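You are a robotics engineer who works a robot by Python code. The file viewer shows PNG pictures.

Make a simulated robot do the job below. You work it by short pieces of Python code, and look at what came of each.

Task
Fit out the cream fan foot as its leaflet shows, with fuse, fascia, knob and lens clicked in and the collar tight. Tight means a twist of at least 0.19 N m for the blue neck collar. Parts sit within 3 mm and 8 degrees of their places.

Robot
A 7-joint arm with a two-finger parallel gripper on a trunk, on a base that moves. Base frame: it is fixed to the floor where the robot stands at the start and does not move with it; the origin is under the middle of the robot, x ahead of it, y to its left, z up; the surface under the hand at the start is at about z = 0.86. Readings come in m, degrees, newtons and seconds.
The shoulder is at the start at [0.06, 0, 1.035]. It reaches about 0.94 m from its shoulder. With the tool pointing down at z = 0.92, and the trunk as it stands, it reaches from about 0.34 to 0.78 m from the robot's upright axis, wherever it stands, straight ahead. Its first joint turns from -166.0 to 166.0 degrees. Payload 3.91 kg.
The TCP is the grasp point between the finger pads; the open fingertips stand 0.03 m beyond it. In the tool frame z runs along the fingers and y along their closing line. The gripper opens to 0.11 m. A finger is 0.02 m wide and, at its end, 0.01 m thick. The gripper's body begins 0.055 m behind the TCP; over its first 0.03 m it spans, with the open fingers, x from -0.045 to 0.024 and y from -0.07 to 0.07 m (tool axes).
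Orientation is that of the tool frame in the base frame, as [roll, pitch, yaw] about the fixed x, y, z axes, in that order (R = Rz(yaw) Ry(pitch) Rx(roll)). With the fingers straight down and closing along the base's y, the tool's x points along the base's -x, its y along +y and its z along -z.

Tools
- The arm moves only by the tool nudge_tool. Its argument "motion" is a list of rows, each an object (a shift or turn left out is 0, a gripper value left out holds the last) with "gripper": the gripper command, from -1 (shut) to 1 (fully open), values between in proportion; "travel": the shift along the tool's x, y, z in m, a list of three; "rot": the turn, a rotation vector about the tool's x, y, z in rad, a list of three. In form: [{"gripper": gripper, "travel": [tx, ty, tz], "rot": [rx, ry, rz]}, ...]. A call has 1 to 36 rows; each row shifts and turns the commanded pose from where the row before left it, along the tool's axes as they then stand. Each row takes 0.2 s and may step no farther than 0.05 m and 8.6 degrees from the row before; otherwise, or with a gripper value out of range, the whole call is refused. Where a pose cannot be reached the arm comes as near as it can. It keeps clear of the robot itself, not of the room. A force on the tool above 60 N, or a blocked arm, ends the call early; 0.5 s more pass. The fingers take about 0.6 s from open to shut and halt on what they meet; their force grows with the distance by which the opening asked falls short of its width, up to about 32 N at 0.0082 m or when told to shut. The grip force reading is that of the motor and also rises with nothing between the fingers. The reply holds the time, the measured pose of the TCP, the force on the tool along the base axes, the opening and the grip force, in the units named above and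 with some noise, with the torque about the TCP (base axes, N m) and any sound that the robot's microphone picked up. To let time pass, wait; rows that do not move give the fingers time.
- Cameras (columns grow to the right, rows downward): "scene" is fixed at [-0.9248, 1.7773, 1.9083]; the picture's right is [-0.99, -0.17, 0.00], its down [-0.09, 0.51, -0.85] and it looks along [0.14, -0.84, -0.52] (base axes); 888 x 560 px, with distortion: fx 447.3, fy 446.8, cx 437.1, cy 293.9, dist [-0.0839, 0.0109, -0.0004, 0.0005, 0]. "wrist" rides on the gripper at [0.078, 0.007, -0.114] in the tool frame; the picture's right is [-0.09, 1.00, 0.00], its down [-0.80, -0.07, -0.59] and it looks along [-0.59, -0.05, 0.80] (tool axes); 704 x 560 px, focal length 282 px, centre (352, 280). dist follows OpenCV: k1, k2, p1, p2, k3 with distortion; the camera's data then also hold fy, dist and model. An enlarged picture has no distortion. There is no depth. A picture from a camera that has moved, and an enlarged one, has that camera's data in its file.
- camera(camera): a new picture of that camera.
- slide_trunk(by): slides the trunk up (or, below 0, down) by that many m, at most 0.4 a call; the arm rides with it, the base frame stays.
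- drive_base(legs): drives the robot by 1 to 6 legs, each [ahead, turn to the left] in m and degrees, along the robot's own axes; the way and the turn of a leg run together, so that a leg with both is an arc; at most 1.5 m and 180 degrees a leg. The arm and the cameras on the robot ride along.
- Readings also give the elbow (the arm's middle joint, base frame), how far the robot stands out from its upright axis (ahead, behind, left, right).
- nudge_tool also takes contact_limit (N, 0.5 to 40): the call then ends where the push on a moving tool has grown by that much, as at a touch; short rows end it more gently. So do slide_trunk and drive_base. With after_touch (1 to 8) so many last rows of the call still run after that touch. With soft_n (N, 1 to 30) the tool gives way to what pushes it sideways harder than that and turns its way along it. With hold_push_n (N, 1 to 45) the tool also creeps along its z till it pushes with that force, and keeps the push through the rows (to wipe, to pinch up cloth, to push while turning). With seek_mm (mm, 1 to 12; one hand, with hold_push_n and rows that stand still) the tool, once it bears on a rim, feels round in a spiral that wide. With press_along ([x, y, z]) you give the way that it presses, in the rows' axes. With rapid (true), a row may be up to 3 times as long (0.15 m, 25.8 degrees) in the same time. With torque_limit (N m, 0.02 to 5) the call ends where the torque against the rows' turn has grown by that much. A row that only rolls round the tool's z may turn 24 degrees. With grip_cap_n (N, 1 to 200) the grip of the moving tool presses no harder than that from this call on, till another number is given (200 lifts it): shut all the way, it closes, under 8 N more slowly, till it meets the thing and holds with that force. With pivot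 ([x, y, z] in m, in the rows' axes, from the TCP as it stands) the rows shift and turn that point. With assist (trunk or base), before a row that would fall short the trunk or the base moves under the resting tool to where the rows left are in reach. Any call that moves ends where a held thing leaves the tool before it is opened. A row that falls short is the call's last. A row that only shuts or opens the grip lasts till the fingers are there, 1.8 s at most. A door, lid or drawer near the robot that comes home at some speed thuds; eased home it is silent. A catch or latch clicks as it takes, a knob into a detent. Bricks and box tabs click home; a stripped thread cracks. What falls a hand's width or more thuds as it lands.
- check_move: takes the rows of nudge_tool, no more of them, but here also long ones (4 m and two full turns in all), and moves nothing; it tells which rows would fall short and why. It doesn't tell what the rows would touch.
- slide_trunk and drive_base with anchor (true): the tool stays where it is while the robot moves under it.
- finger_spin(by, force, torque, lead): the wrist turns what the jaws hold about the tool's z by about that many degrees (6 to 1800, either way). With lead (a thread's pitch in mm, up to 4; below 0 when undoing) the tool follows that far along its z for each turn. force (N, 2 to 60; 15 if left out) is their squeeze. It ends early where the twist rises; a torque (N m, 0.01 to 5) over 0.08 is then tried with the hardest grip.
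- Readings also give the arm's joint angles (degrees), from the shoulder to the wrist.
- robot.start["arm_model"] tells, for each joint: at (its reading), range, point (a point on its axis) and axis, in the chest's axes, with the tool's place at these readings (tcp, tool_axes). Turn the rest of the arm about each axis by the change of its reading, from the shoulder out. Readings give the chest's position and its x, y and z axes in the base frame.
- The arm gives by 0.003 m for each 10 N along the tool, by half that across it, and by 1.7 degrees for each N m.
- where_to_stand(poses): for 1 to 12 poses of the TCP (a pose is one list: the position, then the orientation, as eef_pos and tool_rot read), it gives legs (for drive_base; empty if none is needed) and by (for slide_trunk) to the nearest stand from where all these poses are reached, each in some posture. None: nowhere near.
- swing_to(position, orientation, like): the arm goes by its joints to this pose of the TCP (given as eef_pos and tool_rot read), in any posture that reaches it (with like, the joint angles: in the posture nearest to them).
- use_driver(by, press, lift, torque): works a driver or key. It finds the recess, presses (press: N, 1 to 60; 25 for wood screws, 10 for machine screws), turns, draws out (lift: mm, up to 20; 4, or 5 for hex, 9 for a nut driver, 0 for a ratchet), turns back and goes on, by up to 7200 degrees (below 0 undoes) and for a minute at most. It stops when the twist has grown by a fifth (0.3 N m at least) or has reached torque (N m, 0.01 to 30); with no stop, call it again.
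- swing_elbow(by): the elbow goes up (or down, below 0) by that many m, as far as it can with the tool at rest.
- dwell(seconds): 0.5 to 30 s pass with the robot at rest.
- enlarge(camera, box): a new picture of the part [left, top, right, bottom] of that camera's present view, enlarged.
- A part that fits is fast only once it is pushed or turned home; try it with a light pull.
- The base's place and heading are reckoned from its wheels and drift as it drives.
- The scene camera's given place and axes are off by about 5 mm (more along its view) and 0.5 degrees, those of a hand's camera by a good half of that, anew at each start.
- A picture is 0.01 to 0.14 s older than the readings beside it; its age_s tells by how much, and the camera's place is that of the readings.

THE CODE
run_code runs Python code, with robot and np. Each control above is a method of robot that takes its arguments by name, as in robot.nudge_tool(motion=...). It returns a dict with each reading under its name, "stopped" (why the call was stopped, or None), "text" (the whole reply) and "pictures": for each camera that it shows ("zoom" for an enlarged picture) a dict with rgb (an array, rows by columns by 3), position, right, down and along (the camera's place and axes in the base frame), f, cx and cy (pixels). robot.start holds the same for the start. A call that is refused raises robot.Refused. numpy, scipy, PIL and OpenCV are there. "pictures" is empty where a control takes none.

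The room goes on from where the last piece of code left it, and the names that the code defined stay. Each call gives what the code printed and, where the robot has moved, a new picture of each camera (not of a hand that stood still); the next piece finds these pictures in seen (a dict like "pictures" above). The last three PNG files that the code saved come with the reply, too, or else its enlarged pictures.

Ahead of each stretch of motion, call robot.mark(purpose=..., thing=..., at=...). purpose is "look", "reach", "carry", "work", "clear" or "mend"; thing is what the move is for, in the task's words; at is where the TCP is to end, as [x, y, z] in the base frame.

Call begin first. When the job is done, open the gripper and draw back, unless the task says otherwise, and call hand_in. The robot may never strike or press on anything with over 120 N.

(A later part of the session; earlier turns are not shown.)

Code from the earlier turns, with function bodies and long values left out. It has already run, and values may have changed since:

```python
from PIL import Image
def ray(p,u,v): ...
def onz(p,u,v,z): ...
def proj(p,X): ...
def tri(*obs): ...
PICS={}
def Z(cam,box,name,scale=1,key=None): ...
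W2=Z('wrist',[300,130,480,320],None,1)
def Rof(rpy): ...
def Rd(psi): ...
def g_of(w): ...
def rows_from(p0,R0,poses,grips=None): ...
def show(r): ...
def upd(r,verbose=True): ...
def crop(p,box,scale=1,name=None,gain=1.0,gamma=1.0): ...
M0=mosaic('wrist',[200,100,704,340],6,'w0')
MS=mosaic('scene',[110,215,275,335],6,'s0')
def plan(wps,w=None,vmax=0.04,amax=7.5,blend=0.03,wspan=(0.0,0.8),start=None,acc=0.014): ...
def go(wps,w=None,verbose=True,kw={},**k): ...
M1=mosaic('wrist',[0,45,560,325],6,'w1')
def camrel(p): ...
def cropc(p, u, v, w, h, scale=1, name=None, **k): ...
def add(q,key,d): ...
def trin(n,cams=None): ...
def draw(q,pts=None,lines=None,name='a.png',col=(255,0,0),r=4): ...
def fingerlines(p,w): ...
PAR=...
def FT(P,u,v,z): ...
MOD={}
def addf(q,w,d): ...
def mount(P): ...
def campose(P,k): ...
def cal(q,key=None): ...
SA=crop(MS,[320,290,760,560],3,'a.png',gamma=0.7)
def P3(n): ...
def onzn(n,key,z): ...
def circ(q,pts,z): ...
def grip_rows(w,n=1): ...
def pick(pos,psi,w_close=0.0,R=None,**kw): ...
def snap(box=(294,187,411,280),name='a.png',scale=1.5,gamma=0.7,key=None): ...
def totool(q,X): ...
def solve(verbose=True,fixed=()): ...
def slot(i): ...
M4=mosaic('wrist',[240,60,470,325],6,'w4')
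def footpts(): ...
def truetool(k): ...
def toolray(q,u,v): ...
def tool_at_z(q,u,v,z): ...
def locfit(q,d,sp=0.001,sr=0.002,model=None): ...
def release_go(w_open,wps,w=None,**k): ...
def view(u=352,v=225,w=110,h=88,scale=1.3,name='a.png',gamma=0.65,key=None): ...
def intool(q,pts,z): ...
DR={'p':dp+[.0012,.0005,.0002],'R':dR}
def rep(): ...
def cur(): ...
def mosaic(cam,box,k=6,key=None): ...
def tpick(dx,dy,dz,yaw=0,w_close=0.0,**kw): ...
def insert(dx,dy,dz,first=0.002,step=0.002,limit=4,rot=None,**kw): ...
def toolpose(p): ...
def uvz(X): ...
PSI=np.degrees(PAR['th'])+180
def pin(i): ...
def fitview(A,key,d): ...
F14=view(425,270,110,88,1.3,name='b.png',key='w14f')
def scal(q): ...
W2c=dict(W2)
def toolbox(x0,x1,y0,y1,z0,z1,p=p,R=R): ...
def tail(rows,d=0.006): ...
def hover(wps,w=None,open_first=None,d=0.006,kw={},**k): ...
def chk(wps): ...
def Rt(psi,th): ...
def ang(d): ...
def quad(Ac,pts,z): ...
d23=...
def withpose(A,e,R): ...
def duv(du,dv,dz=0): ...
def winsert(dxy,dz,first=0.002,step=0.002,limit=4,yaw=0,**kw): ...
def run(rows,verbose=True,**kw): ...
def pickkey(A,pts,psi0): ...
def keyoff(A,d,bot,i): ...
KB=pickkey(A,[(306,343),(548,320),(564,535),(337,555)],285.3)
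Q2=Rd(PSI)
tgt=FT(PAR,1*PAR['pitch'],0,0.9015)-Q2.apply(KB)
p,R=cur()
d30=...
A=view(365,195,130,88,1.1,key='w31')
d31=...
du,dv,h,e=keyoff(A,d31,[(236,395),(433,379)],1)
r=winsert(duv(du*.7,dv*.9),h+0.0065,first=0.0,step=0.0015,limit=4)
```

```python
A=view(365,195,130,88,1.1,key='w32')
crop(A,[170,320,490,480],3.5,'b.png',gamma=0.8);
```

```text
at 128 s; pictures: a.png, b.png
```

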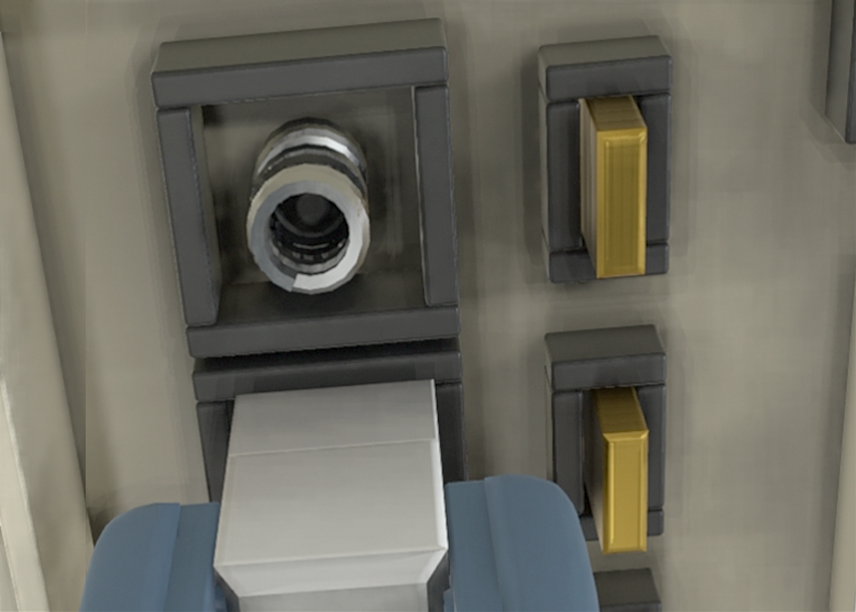

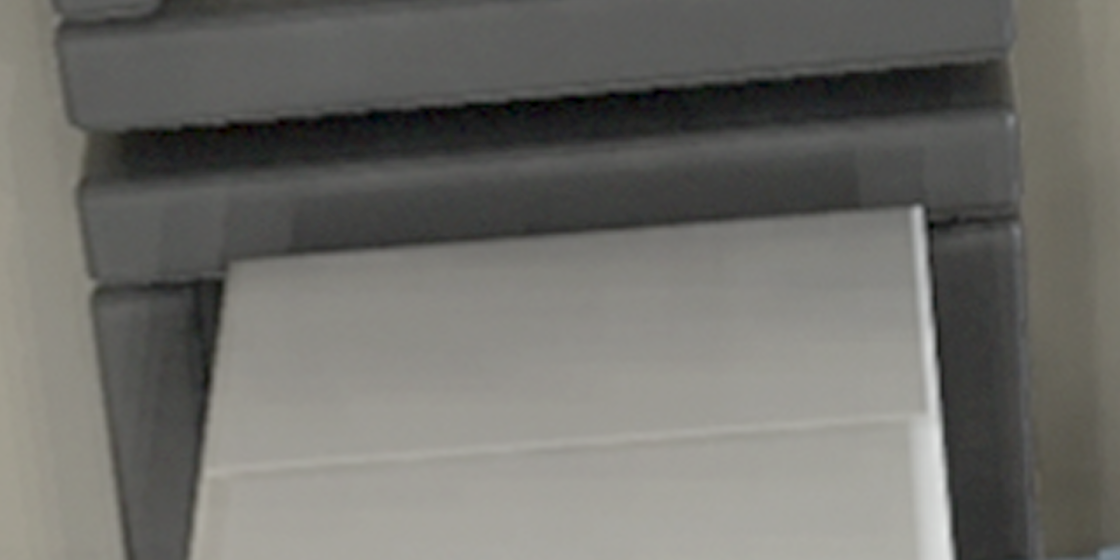

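```python
p,R=cur(); q=p+duv(.0009,.00055,.001)
poses=[(q,R),(q,R)]+[(q-[0,0,.00125*(i+1)],R) for i in range(6)]
r=run(rows_from(p,R,poses),contact_limit=4); print('down',p[2]-cur()[0][2])
A=view(365,195,130,88,1.1,key='w33')
R0c=crop(M0,[780,330,1120,720],2.5,'b.png',gamma=0.7)
```

```text
clock: 130.5 | eef_pos: [0.6114, 0.1777, 0.9373] | tool_rot: [179.9, 0.0, -74.0] | ft_force: [-0.8, -0.4, -0.2] | torque: [0.0, 0.04, 0.0] | gripper_width: 0.0169 | finger_force: 32.1 | joint angles: [-3.9, 40.5, 21.3, 85.2, -16.2, 57.5, -76.6] | joints allow a turn about the tool's z of: [300.0, -120.0]
  est-DR mm [0.6 0.6 0.6] deg [ 0.12 -0.    0.06] DR [0.6114 0.1775 0.9372]
down 0.00649999999999995
at 131 s; pictures: scene, wrist, a.png, b.png
```

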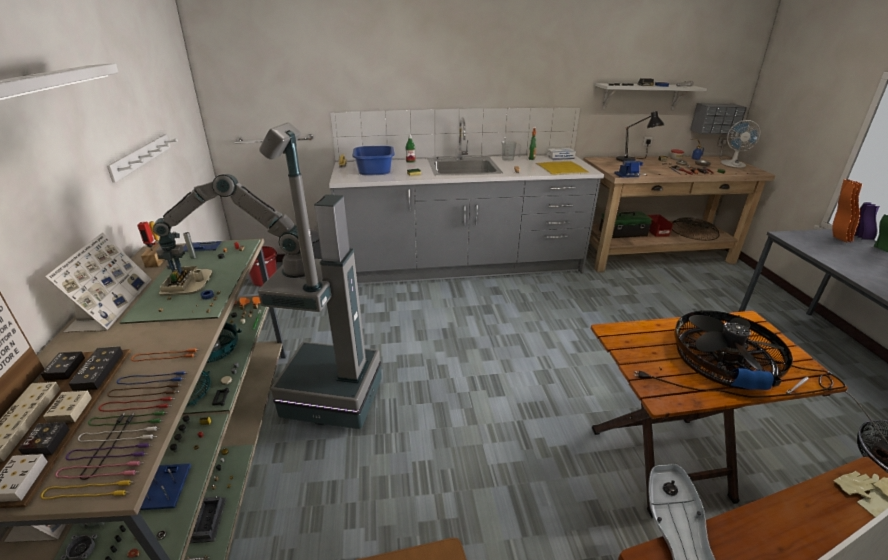

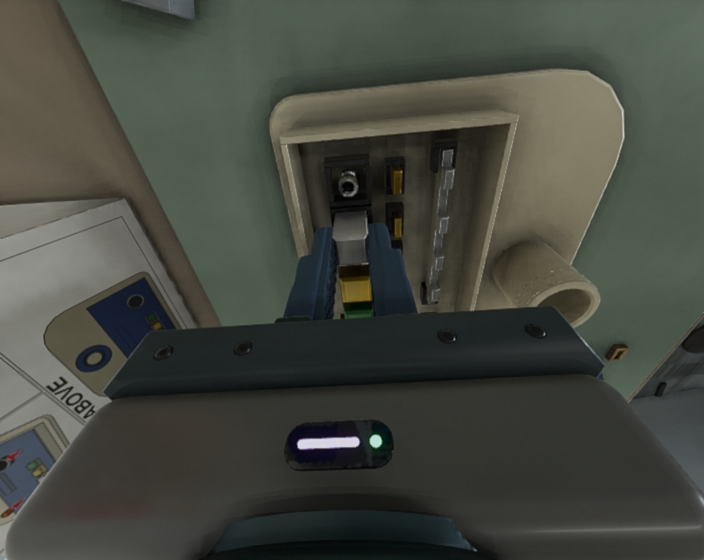

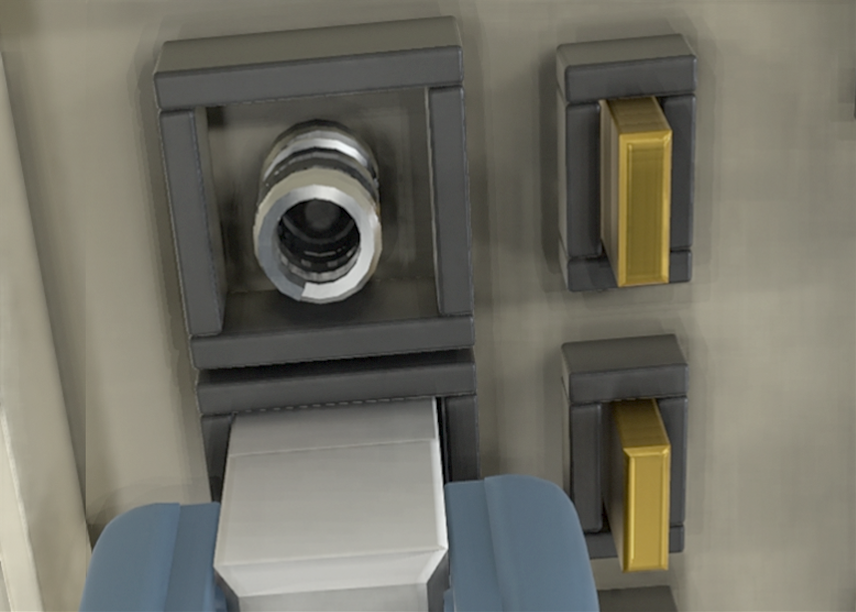

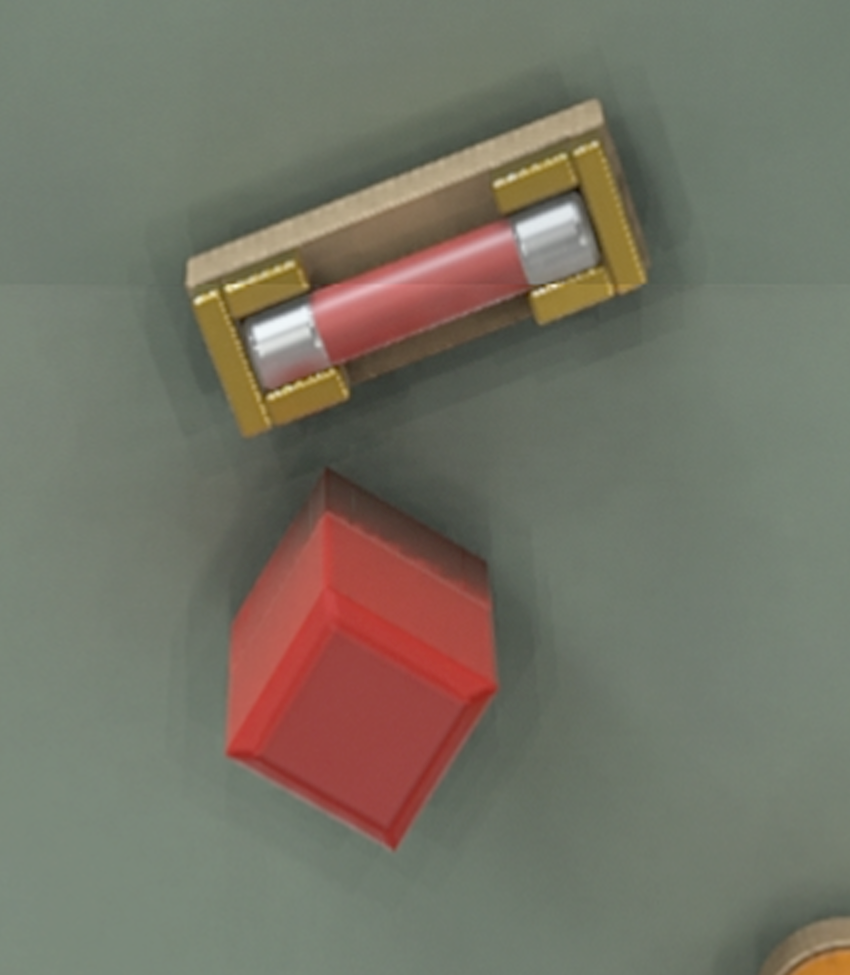

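```python
c,L,an=quad(cal(R0c,'w0'),[(330,590),(497,688),(396,850),(227,754)],0.9037); print(c,L,an)
rpsi=286+((np.mean(an)-286+45)%90-45); print(rpsi)
p,R=cur()
robot.mark(purpose='reach',thing='red key',at=[c[0],c[1],0.922])
r=hover([(p+[0,0,.042],R),([c[0],c[1],0.978],Rd(rpsi)),([c[0],c[1],0.946],Rd(rpsi))],open_first=0.024,w=0.03,wspan=(0.3,0.7),blend=0.02)
A=view(370,215,150,110,1.1,key='w34')
Z('scene',[163,262,197,288],'b.png');
```

```text
[ 0.509  -0.18    0.9037] [17.44, 17.73, 17.91, 17.74] [-35.8, -35.2, -35.8, -36.7]
324.125
clock: 134.8 | eef_pos: [0.5078, -0.181, 0.9452] | tool_rot: [-179.9, 0.5, -35.9] | ft_force: [-0.1, -0.5, -1.2] | torque: [-0.02, -0.03, 0.01] | gripper_width: 0.0301 | finger_force: 0.2 | joint angles: [43.3, 28.4, 27.2, 106.4, -16.5, 49.5, -152.0] | joints allow a turn about the tool's z of: [360.0, -60.0]
  est-DR mm [-1.3  0.3 -0.1] deg [ 0.35  0.24 -0.17] DR [ 0.509 -0.18   0.946]
at 135 s; pictures: scene, wrist, a.png, b.png
```

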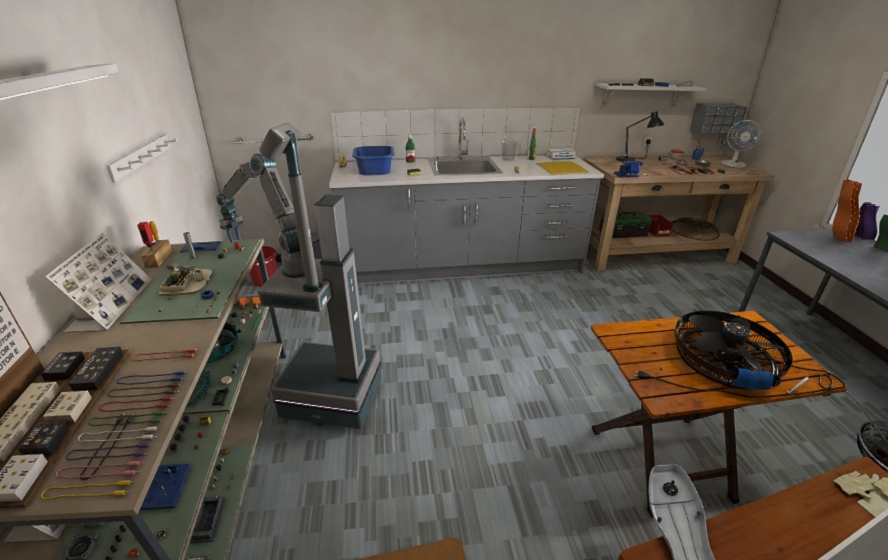

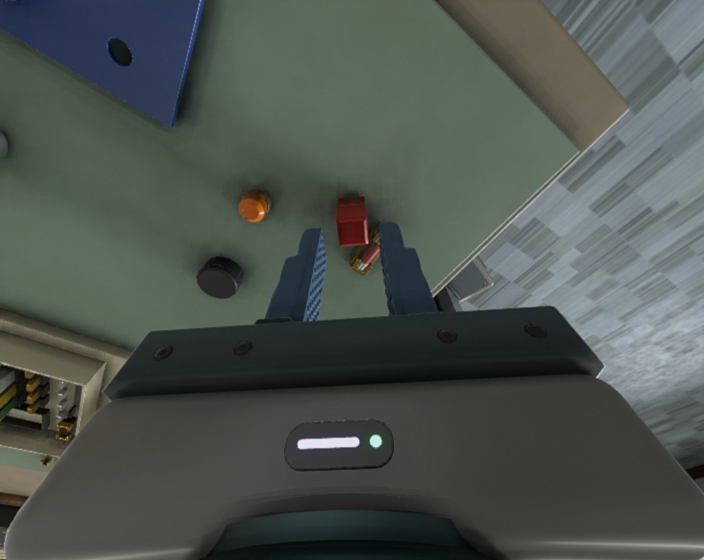

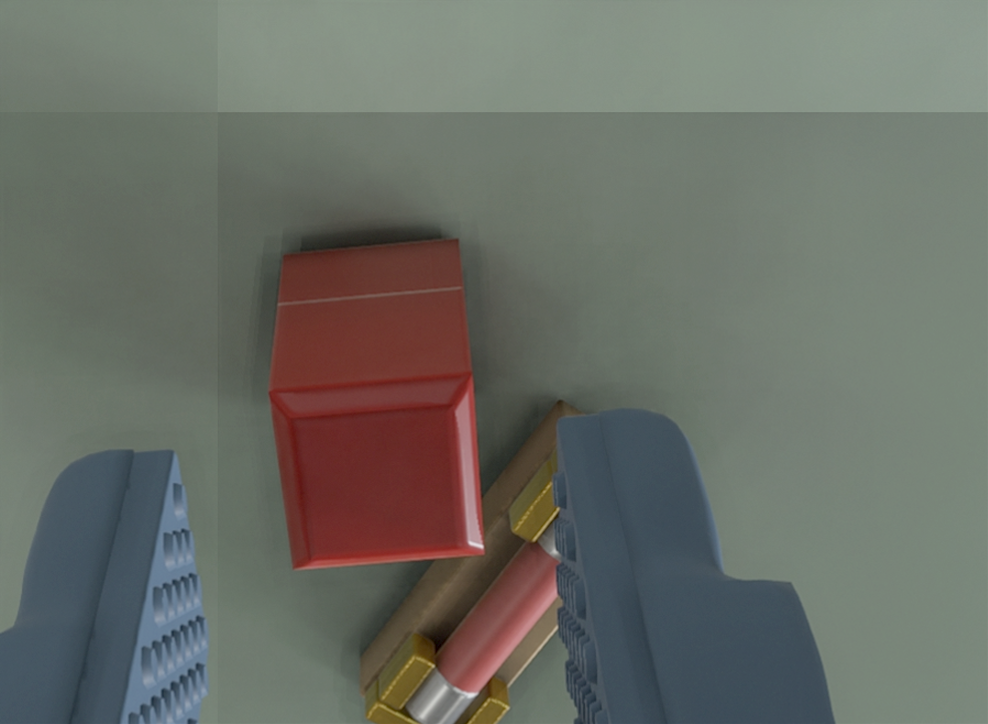

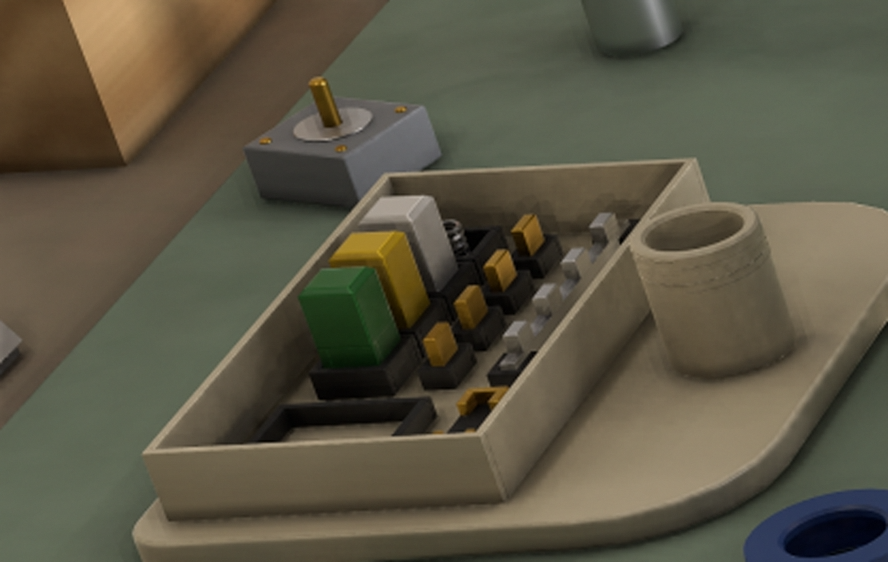

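```python
K34=view(235,240,110,130,1.0,name=None,key='w34k')
F34=view(130,70,200,140,0.7,name=None,key='w34f')
Image.fromarray(np.hstack([np.pad(K34['rgb'],((0,max(0,F34['rgb'].shape[0]-K34['rgb'].shape[0])),(0,0),(0,0))),np.pad(F34['rgb'],((0,max(0,K34['rgb'].shape[0]-F34['rgb'].shape[0])),(0,0),(0,0)))])).save('b.png'); print(K34['rgb'].shape)
KB=pickkey(A,[(269,392),(472,372),(484,554),(293,569)],rpsi)
Q2=Rd(PSI); tgt=FT(PAR,0,0,0.9015)-Q2.apply(KB)
p,R=cur()
robot.mark(purpose='carry',thing='red key',at=list(tgt-[0,0,.014]))
r=hover([(p+[0,0,.055],R),([tgt[0],tgt[1],.98],Q2),(tgt,Q2)],blend=0.018)
A=view(370,200,200,110,1.1,key='w35')
```

```text
(779, 701, 3)
[ 0.5086 -0.1801  0.9037] [18.0, 18.23, 18.0, 17.95] [-34.8, -35.5, -35.7, -35.5] 324.625
clock: 136.5 | eef_pos: [0.5083, -0.1818, 0.9208] | tool_rot: [-179.6, 0.2, -35.5] | ft_force: [-0.3, -0.3, 0.3] | mean force: [0.02, -0.05, -0.12] | torque: [0.01, -0.02, 0.01] | gripper_width: 0.0168 | finger_force: 31.7 | joint angles: [42.9, 30.4, 26.5, 108.0, -17.9, 45.7, -151.4] | joints allow a turn about the tool's z of: [360.0, -60.0]
  est-DR mm [-0.5 -0.   0.1] deg [ 0.4  -0.13 -0.18] DR [ 0.5086 -0.1802  0.922 ]
  at [ 0.5086 -0.1802  0.922 ] [-180.       0.     -35.375]
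clock: 140.2 | eef_pos: [0.619, 0.1508, 0.9524] | tool_rot: [179.9, 0.1, -74.5] | ft_force: [-0.1, 0.6, -0.4] | torque: [0.01, -0.01, 0.01] | gripper_width: 0.0168 | finger_force: 31.9 | joint angles: [-0.8, 39.3, 21.9, 84.5, -15.9, 59.4, -79.3] | joints allow a turn about the tool's z of: [300.0, -120.0]
  est-DR mm [1.  0.9 1.2] deg [ 0.05  0.1  -0.24] DR [0.618  0.1507 0.9523]
at 140 s; pictures: scene, wrist, b.png, a.png
```

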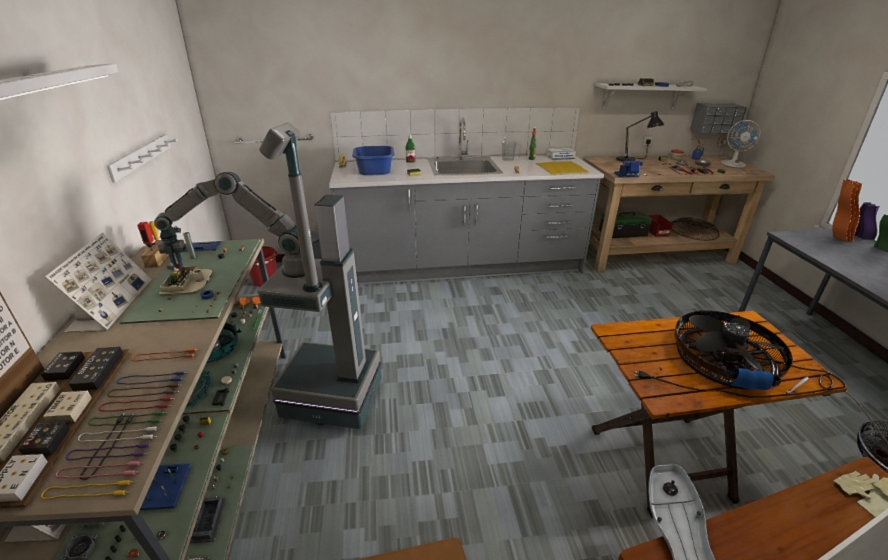

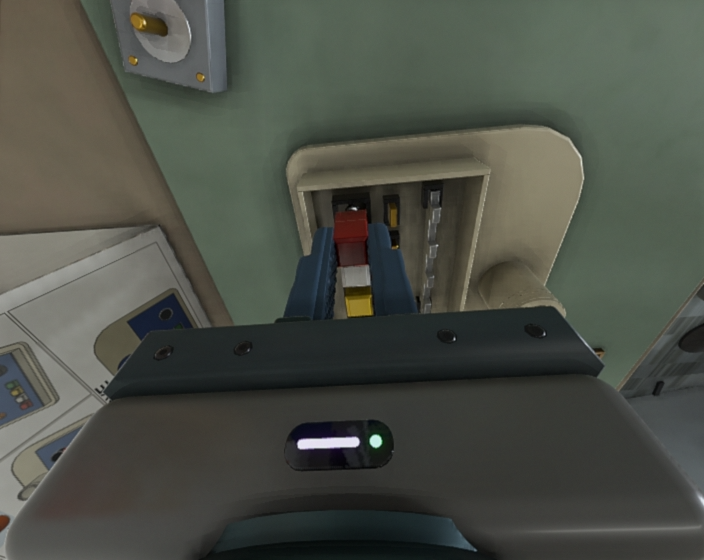

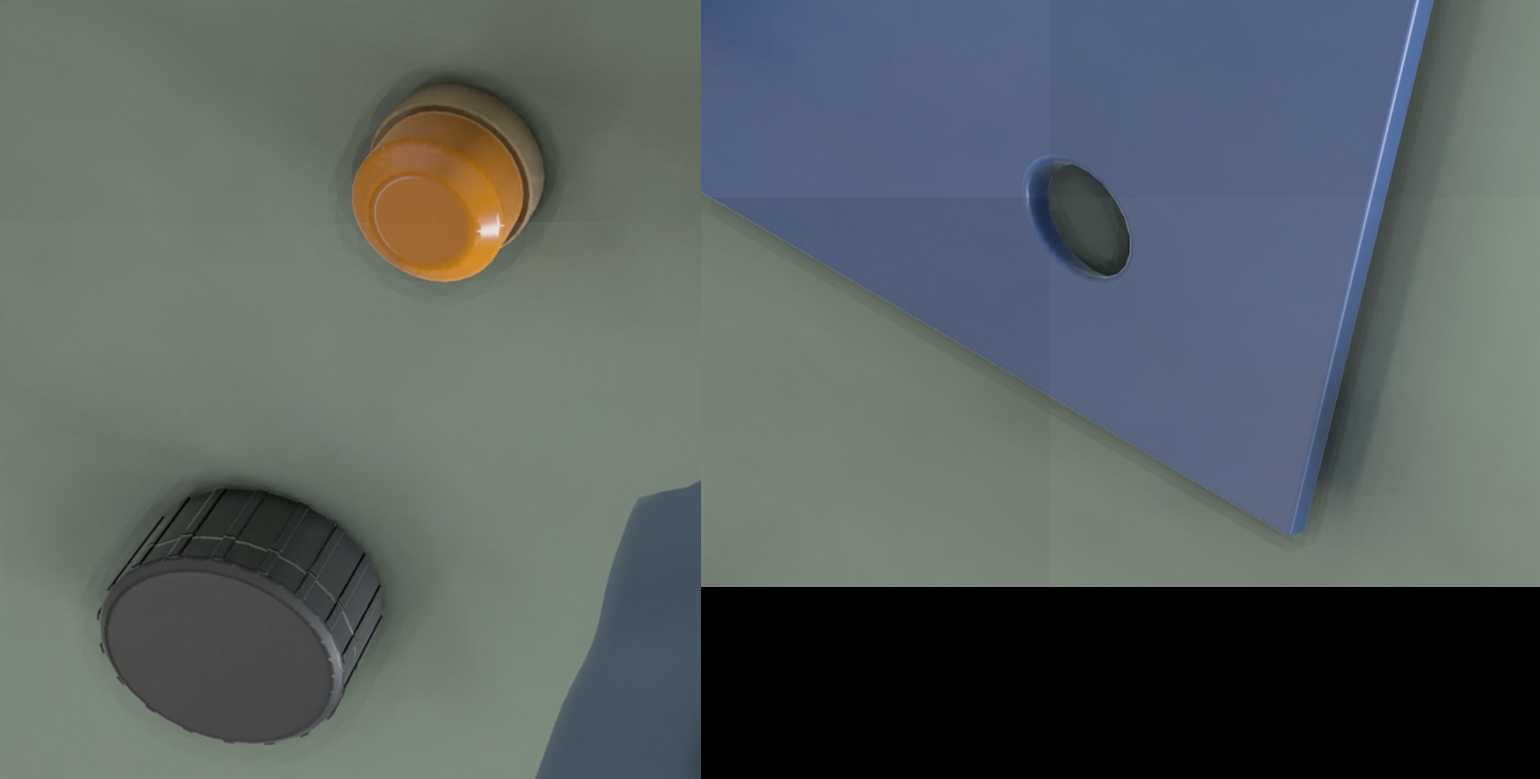

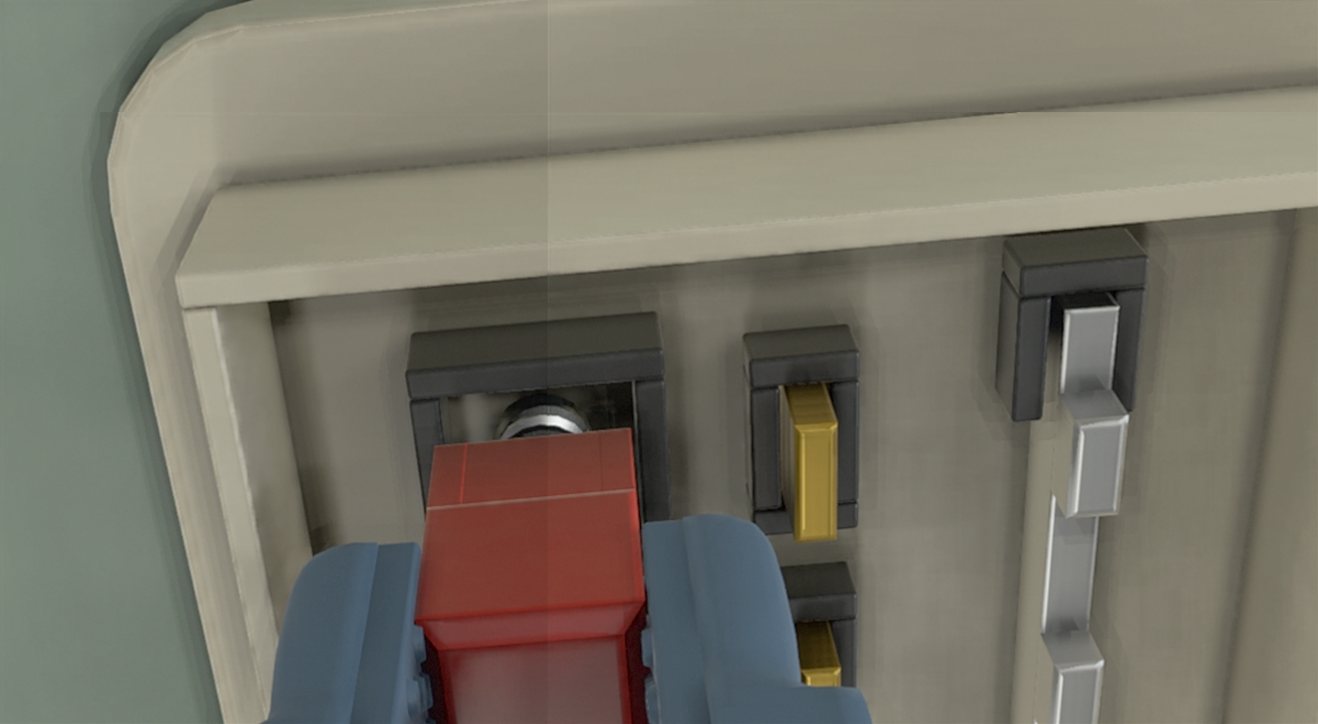

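```python
add(K34,'w34k',dict(lens=(424,219),knob=(219,655)))
add(F34,'w34f',dict(fhole=(1078-701,218),fasc1=(1292-701,535)))
MOD['bhFL']=lambda P:FT(P,-.016,-.0457,.8913);MOD['bhBL']=lambda P:FT(P,-.016,-.0576,.8913);MOD['bhFR']=lambda P:FT(P,-.001,-.0458,.8913)
d35=dict(k0FL=(406,373),k0BL=(662,348),s0FL=(751,361),s0BL=(858,351),s0FR=(755,534),s0BR=(857,527),s1BL=(855,594),boxFL=(176,277),boxFLb=(217,187),bhFL=(1018,268),bhBL=(1146,255),bhFR=(1013,421))
du,dv,h,e=keyoff(A,d35,[(434,446),(631,428)],0)
T35=view(170,55,130,110,0.9,name='b.png',key='w35t')
assert abs(du)<.0025 and abs(dv)<.0025
r=winsert(duv(du*.8,dv*0.7),h-0.0014,first=0.001,limit=4)
A=view(385,205,160,88,1.1,key='w36')
```

```text
locfit shift [ 0.3  1.2  1.1 -1.  -0.2  1.8] res [0.3 1.1 0.8 0.5 0.8 0.4 0.5 1.  0.4 0.7 1.6 0.9]
fit [0.6183 0.1519 0.9534] DR [0.618  0.1507 0.9523] corners [[ -8.2   9.5 902.6]
 [ -8.3  -8.7 902.6]] du,dv -0.75 -0.4 above rim 8.7
clock: 141.7 | eef_pos: [0.6168, 0.149, 0.945] | tool_rot: [179.8, 0.0, -74.3] | ft_force: [-0.5, 0.2, -0.4] | torque: [-0.04, 0.01, -0.02] | gripper_width: 0.0168 | finger_force: 31.8 | joint angles: [-0.7, 39.8, 21.7, 85.2, -16.1, 58.3, -79.3] | joints allow a turn about the tool's z of: [300.0, -120.0]
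  est-DR mm [-0.6 -0.1  0.8] deg [ 0.04  0.07 -0.36] DR [0.6179 0.1501 0.945 ]
  down mm 7.3
at 142 s; pictures: scene, wrist, b.png, a.png
```

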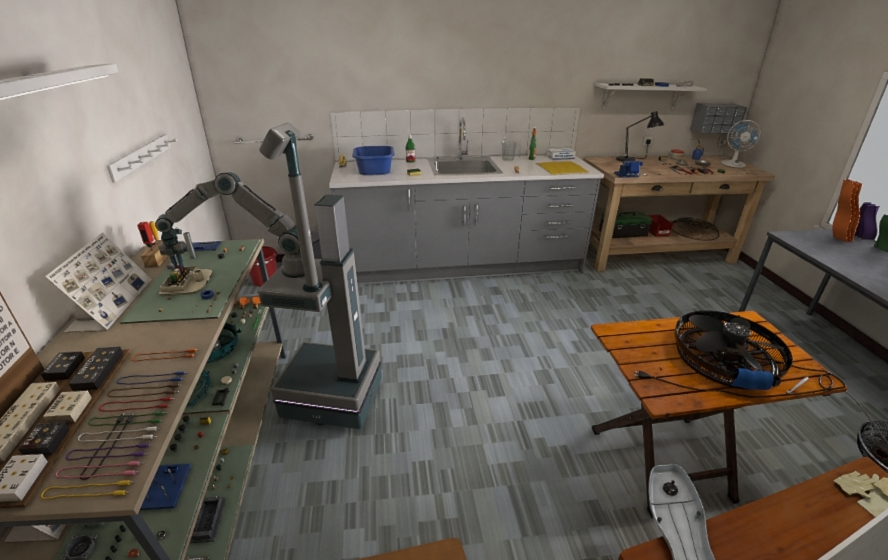

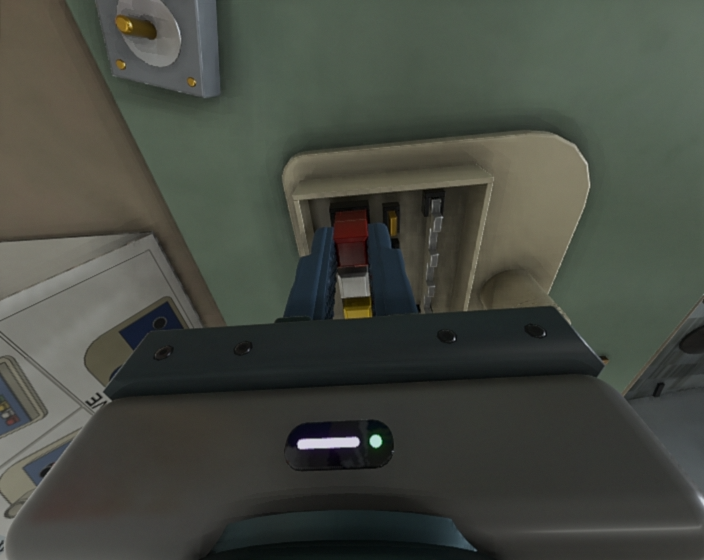

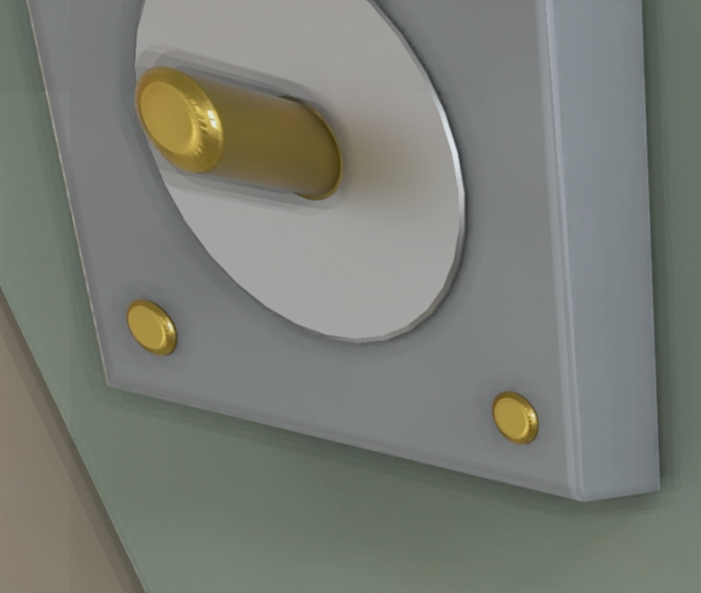

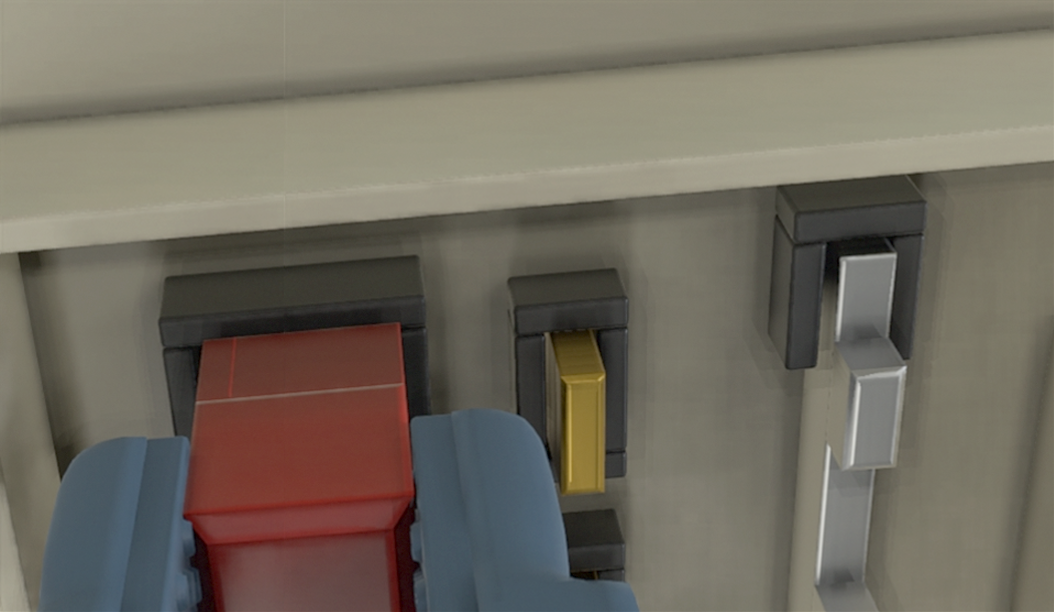

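```python
add(T35,'w35t',dict(timtop=(168,113),tr1=(149,325),tr2=(513,417),tc1=(108,383),tc2=(581,500),tb2=(660,489)))
PICS['w35t']['DR']=(e,PICS['w35t']['DR'][1])
d36=dict(k0FL=(160,320),k0BL=(424,294),s0FL=(516,308),s0BL=(627,297),s0BR=(626,476),s1BL=(623,544),bhFL=(795,214),bhBL=(926,201),bhFR=(786,369))
du,dv,h,e=keyoff(A,d36,[(203,340),(400,322)],0)
```

```text
locfit shift [-0.3 -0.1  0.1 -0.1  0.3 -0.2] res [0.4 1.4 0.7 0.6 0.6 0.9 0.5 1.1 0.6]
fit [0.6176 0.15   0.9451] DR [0.6179 0.1501 0.945 ] corners [[ -9.9   8.3 894.3]
 [-10.1  -9.8 894.3]] du,dv 1.0 0.75 above rim 0.4
at 142 s; pictures: none, as the robot has not moved
```

```python
p,R=cur(); q=p+duv(.00095,.0007,.0004)
poses=[(q,R),(q,R)]+[(q-[0,0,.00145*(i+1)],R) for i in range(5)]
r=run(rows_from(p,R,poses),contact_limit=4); print('down',p[2]-cur()[0][2])
A=view(385,205,160,88,1.1,key='w37')
solve(False)
for n in ['timtop','tr1','tr2','tc1','tc2','tb2','lens','knob','fhole','fasc1','fasc2']: print(n,P3(n))
TM1=cropc(M1,60,85,750,520,1.5,'b.png',gamma=0.7)
```

```text
clock: 143.4 | eef_pos: [0.6192, 0.1505, 0.9384] | tool_rot: [-179.9, 0.0, -74.4] | ft_force: [1.4, -0.2, 1.4] | torque: [0.0, -0.09, -0.02] | gripper_width: 0.0168 | finger_force: 31.9 | joint angles: [-1.0, 40.1, 21.6, 85.7, -16.3, 57.3, -78.8] | joints allow a turn about the tool's z of: [300.0, -120.0]
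  est-DR mm [0.2 0.6 1.2] deg [ 0.01 -0.1  -0.26] DR [0.6183 0.1512 0.9381]
down 0.006850000000000023
rms 0.86 worst [('pin0', 'w4', np.float64(2.9)), ('k1FL', 'w14', np.float64(2.7)), ('k0FL', 'w12', np.float64(2.6)), ('fasc1', 'w0', np.float64(2.6)), ('k0BR', 'w1', np.float64(2.2)), ('knob', 'w0', np.float64(2.2))] fing [-0.1 -0.5 -0.2  1.2 -0.2 -1.  -0.3 -0.8 -0.2  1.3 -0.1 -1.3  0.2  0.3  0.1  0.7]
timtop [0.7211 0.0763 0.9117]
tr1 [0.7369 0.0915 0.8935]
tr2 [0.7059 0.0922 0.8937]
tc1 [0.742  0.0967 0.8928]
tc2 [0.7005 0.0976 0.8935]
tb2 [0.7002 0.0976 0.8735]
lens [ 0.5549 -0.1354  0.888 ]
knob [ 0.5355 -0.0688  0.8877]
fhole [ 0.6471 -0.1498  0.881 ]
fasc1 [ 0.6149 -0.1368  0.8791]
fasc2 [ 0.6409 -0.2371  0.8813]
at 143 s; pictures: scene, wrist, a.png, b.png
```

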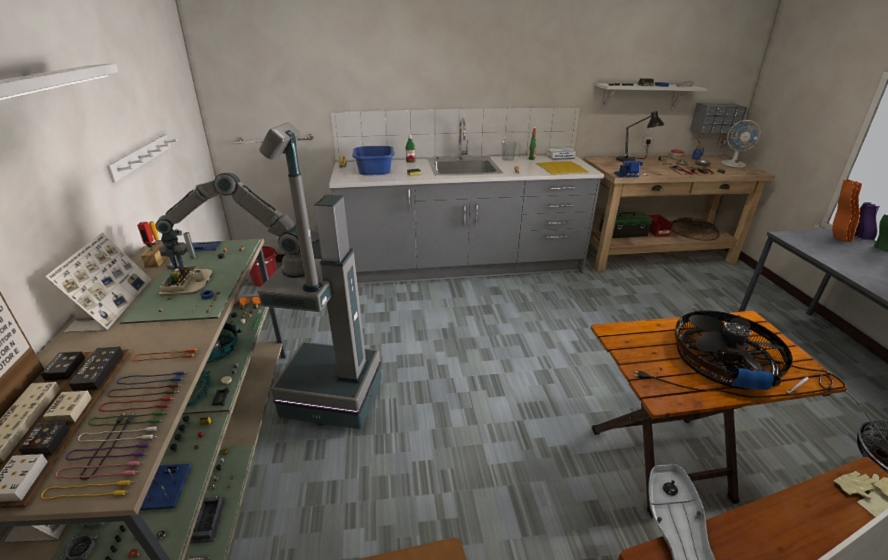

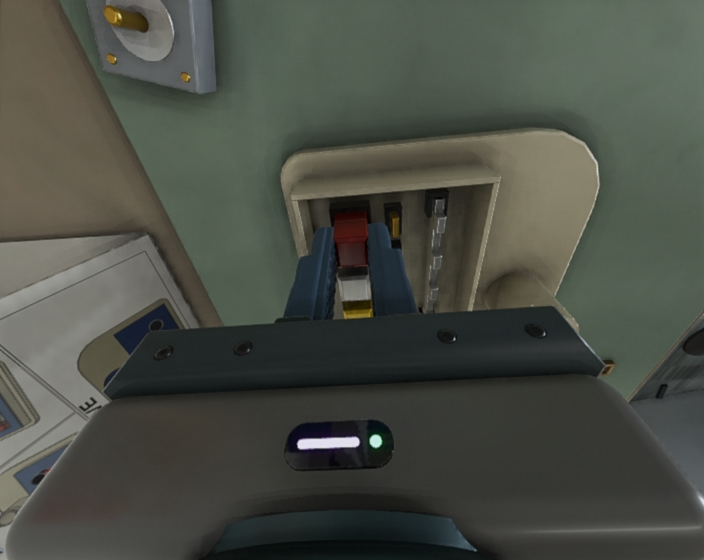

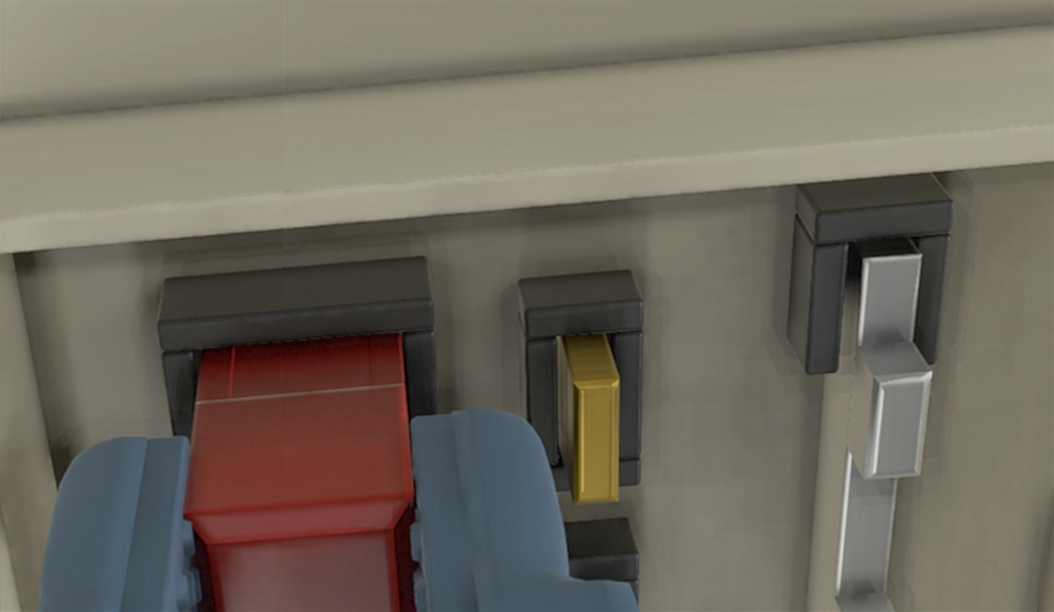

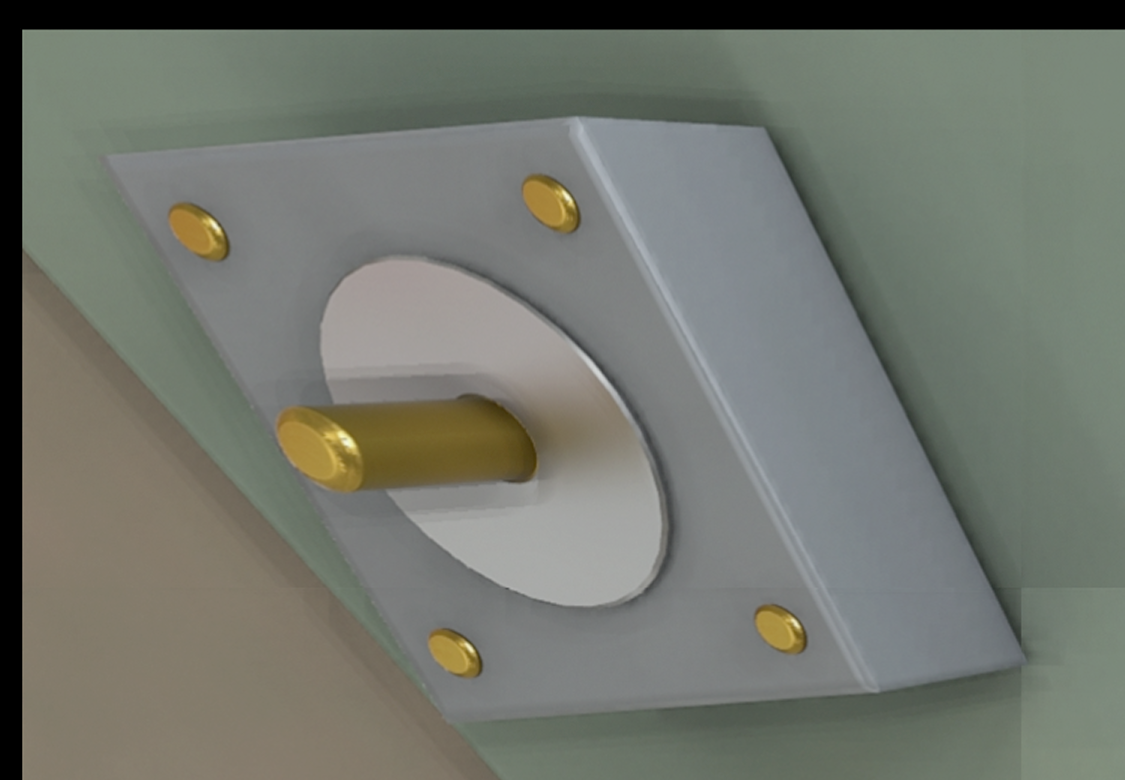

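```python
add(TM1,'w1',dict(timtop=(307,450),tr1=(450,653),tr2=(776,628),tc1=(448,721),tc2=(873,691),tb2=(1026,662),tr3=(546,201),tr4=(195,231),tc3=(573,118),tc4=(104,156)))
add(SA,'s0',dict(tr3=(405,86)))
C=cropc(M0,620,225,1000,700,1.4)
MOD['tFR']=lambda P:FT(P,P['tu1'],P['tv1'],P['ztf']);MOD['tBR']=lambda P:FT(P,P['tu1'],P['tv0'],P['ztf']);MOD['tBL']=lambda P:FT(P,P['tu0'],P['tv0'],P['ztf'])
MOD['fFL']=lambda P:FT(P,P['fu0'],P['fv1'],P['zfu']);MOD['fBL']=lambda P:FT(P,P['fu0'],P['fv0'],P['zfu'])
PAR.update(tu1=.153,tv0=-.032,fu0=.11)
add(C,'w0',dict(tFR=(1250,507),tBR=(1336,252),tBL=(1001,347),fFL=(1082,268),fBL=(1102,196)))
add(F14,'w14',dict(tBL=(267,280),fFL=(454,349),fBL=(608,339),fFR=(428,679),fBR=(565,670)))
A23=crop(PICS['w23'],[0,0,PICS['w23']['rgb'].shape[1],PICS['w23']['rgb'].shape[0]],1.1)
add(A23,'w23',dict(d23,tBL=(654,968),fFL=(800,1020),fFR=(770,1260),tFR=(260,1288)))
A4r=crop(M4,[0,0,M4['rgb'].shape[1],M4['rgb'].shape[0]],0.9); add(A4r,'w4',dict(fBL=(908,1163)))
solve(False)
print({k:round(PAR[k]*1000,1) for k in 'tu0 tu1 tv0 tv1 ztf fu0 fu1 fv0 fv1 zfu bu0 bu1 bv0 bv1 zb zf zk pitch'.split()})
for n in ['timtop','tr1','tr2','tr3','tc1','tc2','tb2']: print(n,P3(n))
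print(quad(cal(TM1,'w1'),[(104,156),(573,118),(873,691),(448,721)],0.8925))
print(onz(scal(MS),333,343,.867),onz(scal(MS),243,347,.867),onz(scal(MS),422,243,.867))
```

```text
rms 0.87 worst [('fFL', 'w23', np.float64(3.2)), ('k1FL', 'w14', np.float64(2.8)), ('pin0', 'w4', np.float64(2.8)), ('k0FL', 'w12', np.float64(2.7)), ('fasc1', 'w0', np.float64(2.7)), ('k0BR', 'w1', np.float64(2.3))] fing [-0.1 -0.4 -0.3  1.2 -0.3 -0.9 -0.2 -0.9 -0.3  1.4 -0.1 -1.3  0.2  0.3 -0.   0.7]
{'tu0': np.float64(105.3), 'tu1': np.float64(153.3), 'tv0': np.float64(-32.1), 'tv1': np.float64(16.2), 'ztf': np.float64(890.2), 'fu0': np.float64(110.1), 'fu1': np.float64(148.4), 'fv0': np.float64(-60.0), 'fv1': np.float64(-47.2), 'zfu': np.float64(895.4), 'bu0': np.float64(-27.8), 'bu1': np.float64(167.3), 'bv0': np.float64(-76.2), 'bv1': np.float64(28.6), 'zb': np.float64(908.3), 'zf': np.float64(882.7), 'zk': np.float64(893.4), 'pitch': np.float64(25.9)}
timtop [0.7213 0.0762 0.9113]
tr1 [0.7369 0.0914 0.8932]
tr2 [0.7059 0.0921 0.8934]
tr3 [0.7053 0.0612 0.8932]
tc1 [0.7423 0.0966 0.8922]
tc2 [0.7006 0.0976 0.893 ]
tb2 [0.7004 0.0976 0.8727]
(array([0.7208, 0.0764, 0.8925]), [40.63, 41.53, 40.89, 41.47], [-1.4, -1.7, -1.5, -2.1])
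[0.8178 0.0731 0.867 ] [0.8861 0.0918 0.867 ] [ 0.8748 -0.1101  0.867 ]
at 143 s; pictures: none, as the robot has not moved
```

```python
def tail(rows,d=0.006):
    return rows+[{'travel':[0,0,d*f]} for f in (0.45,0.35,0.2)]+[{}]
PSI=np.degrees(PAR['th'])+180
tc=np.array([0.7211,0.0763]); p,R=cur()
robot.mark(purpose='reach',thing='timer',at=[tc[0],tc[1],0.9155])
r=hover([(p+[0,0,.035],R),([tc[0],tc[1],0.972],Rd(268.4)),([tc[0],tc[1],0.938],Rd(268.4))],open_first=0.024,w=0.056,wspan=(0.35,0.8),blend=0.015)
A=view(352,220,170,130,1.0,key='w38')
```

```text
clock: 146.4 | eef_pos: [0.72, 0.0758, 0.9385] | tool_rot: [179.9, 0.1, -91.6] | ft_force: [-0.3, 0.7, -0.3] | torque: [-0.05, 0.01, 0.03] | gripper_width: 0.0556 | finger_force: 0.0 | joint angles: [1.4, 53.6, 16.7, 58.4, -14.1, 69.9, -74.7] | joints allow a turn about the tool's z of: [270.0, -110.0]
  est-DR mm [-0.6 -0.1  1.2] deg [ 0.09  0.11 -0.08] DR [0.7211 0.0763 0.938 ]
at 146 s; pictures: scene, wrist, a.png
```

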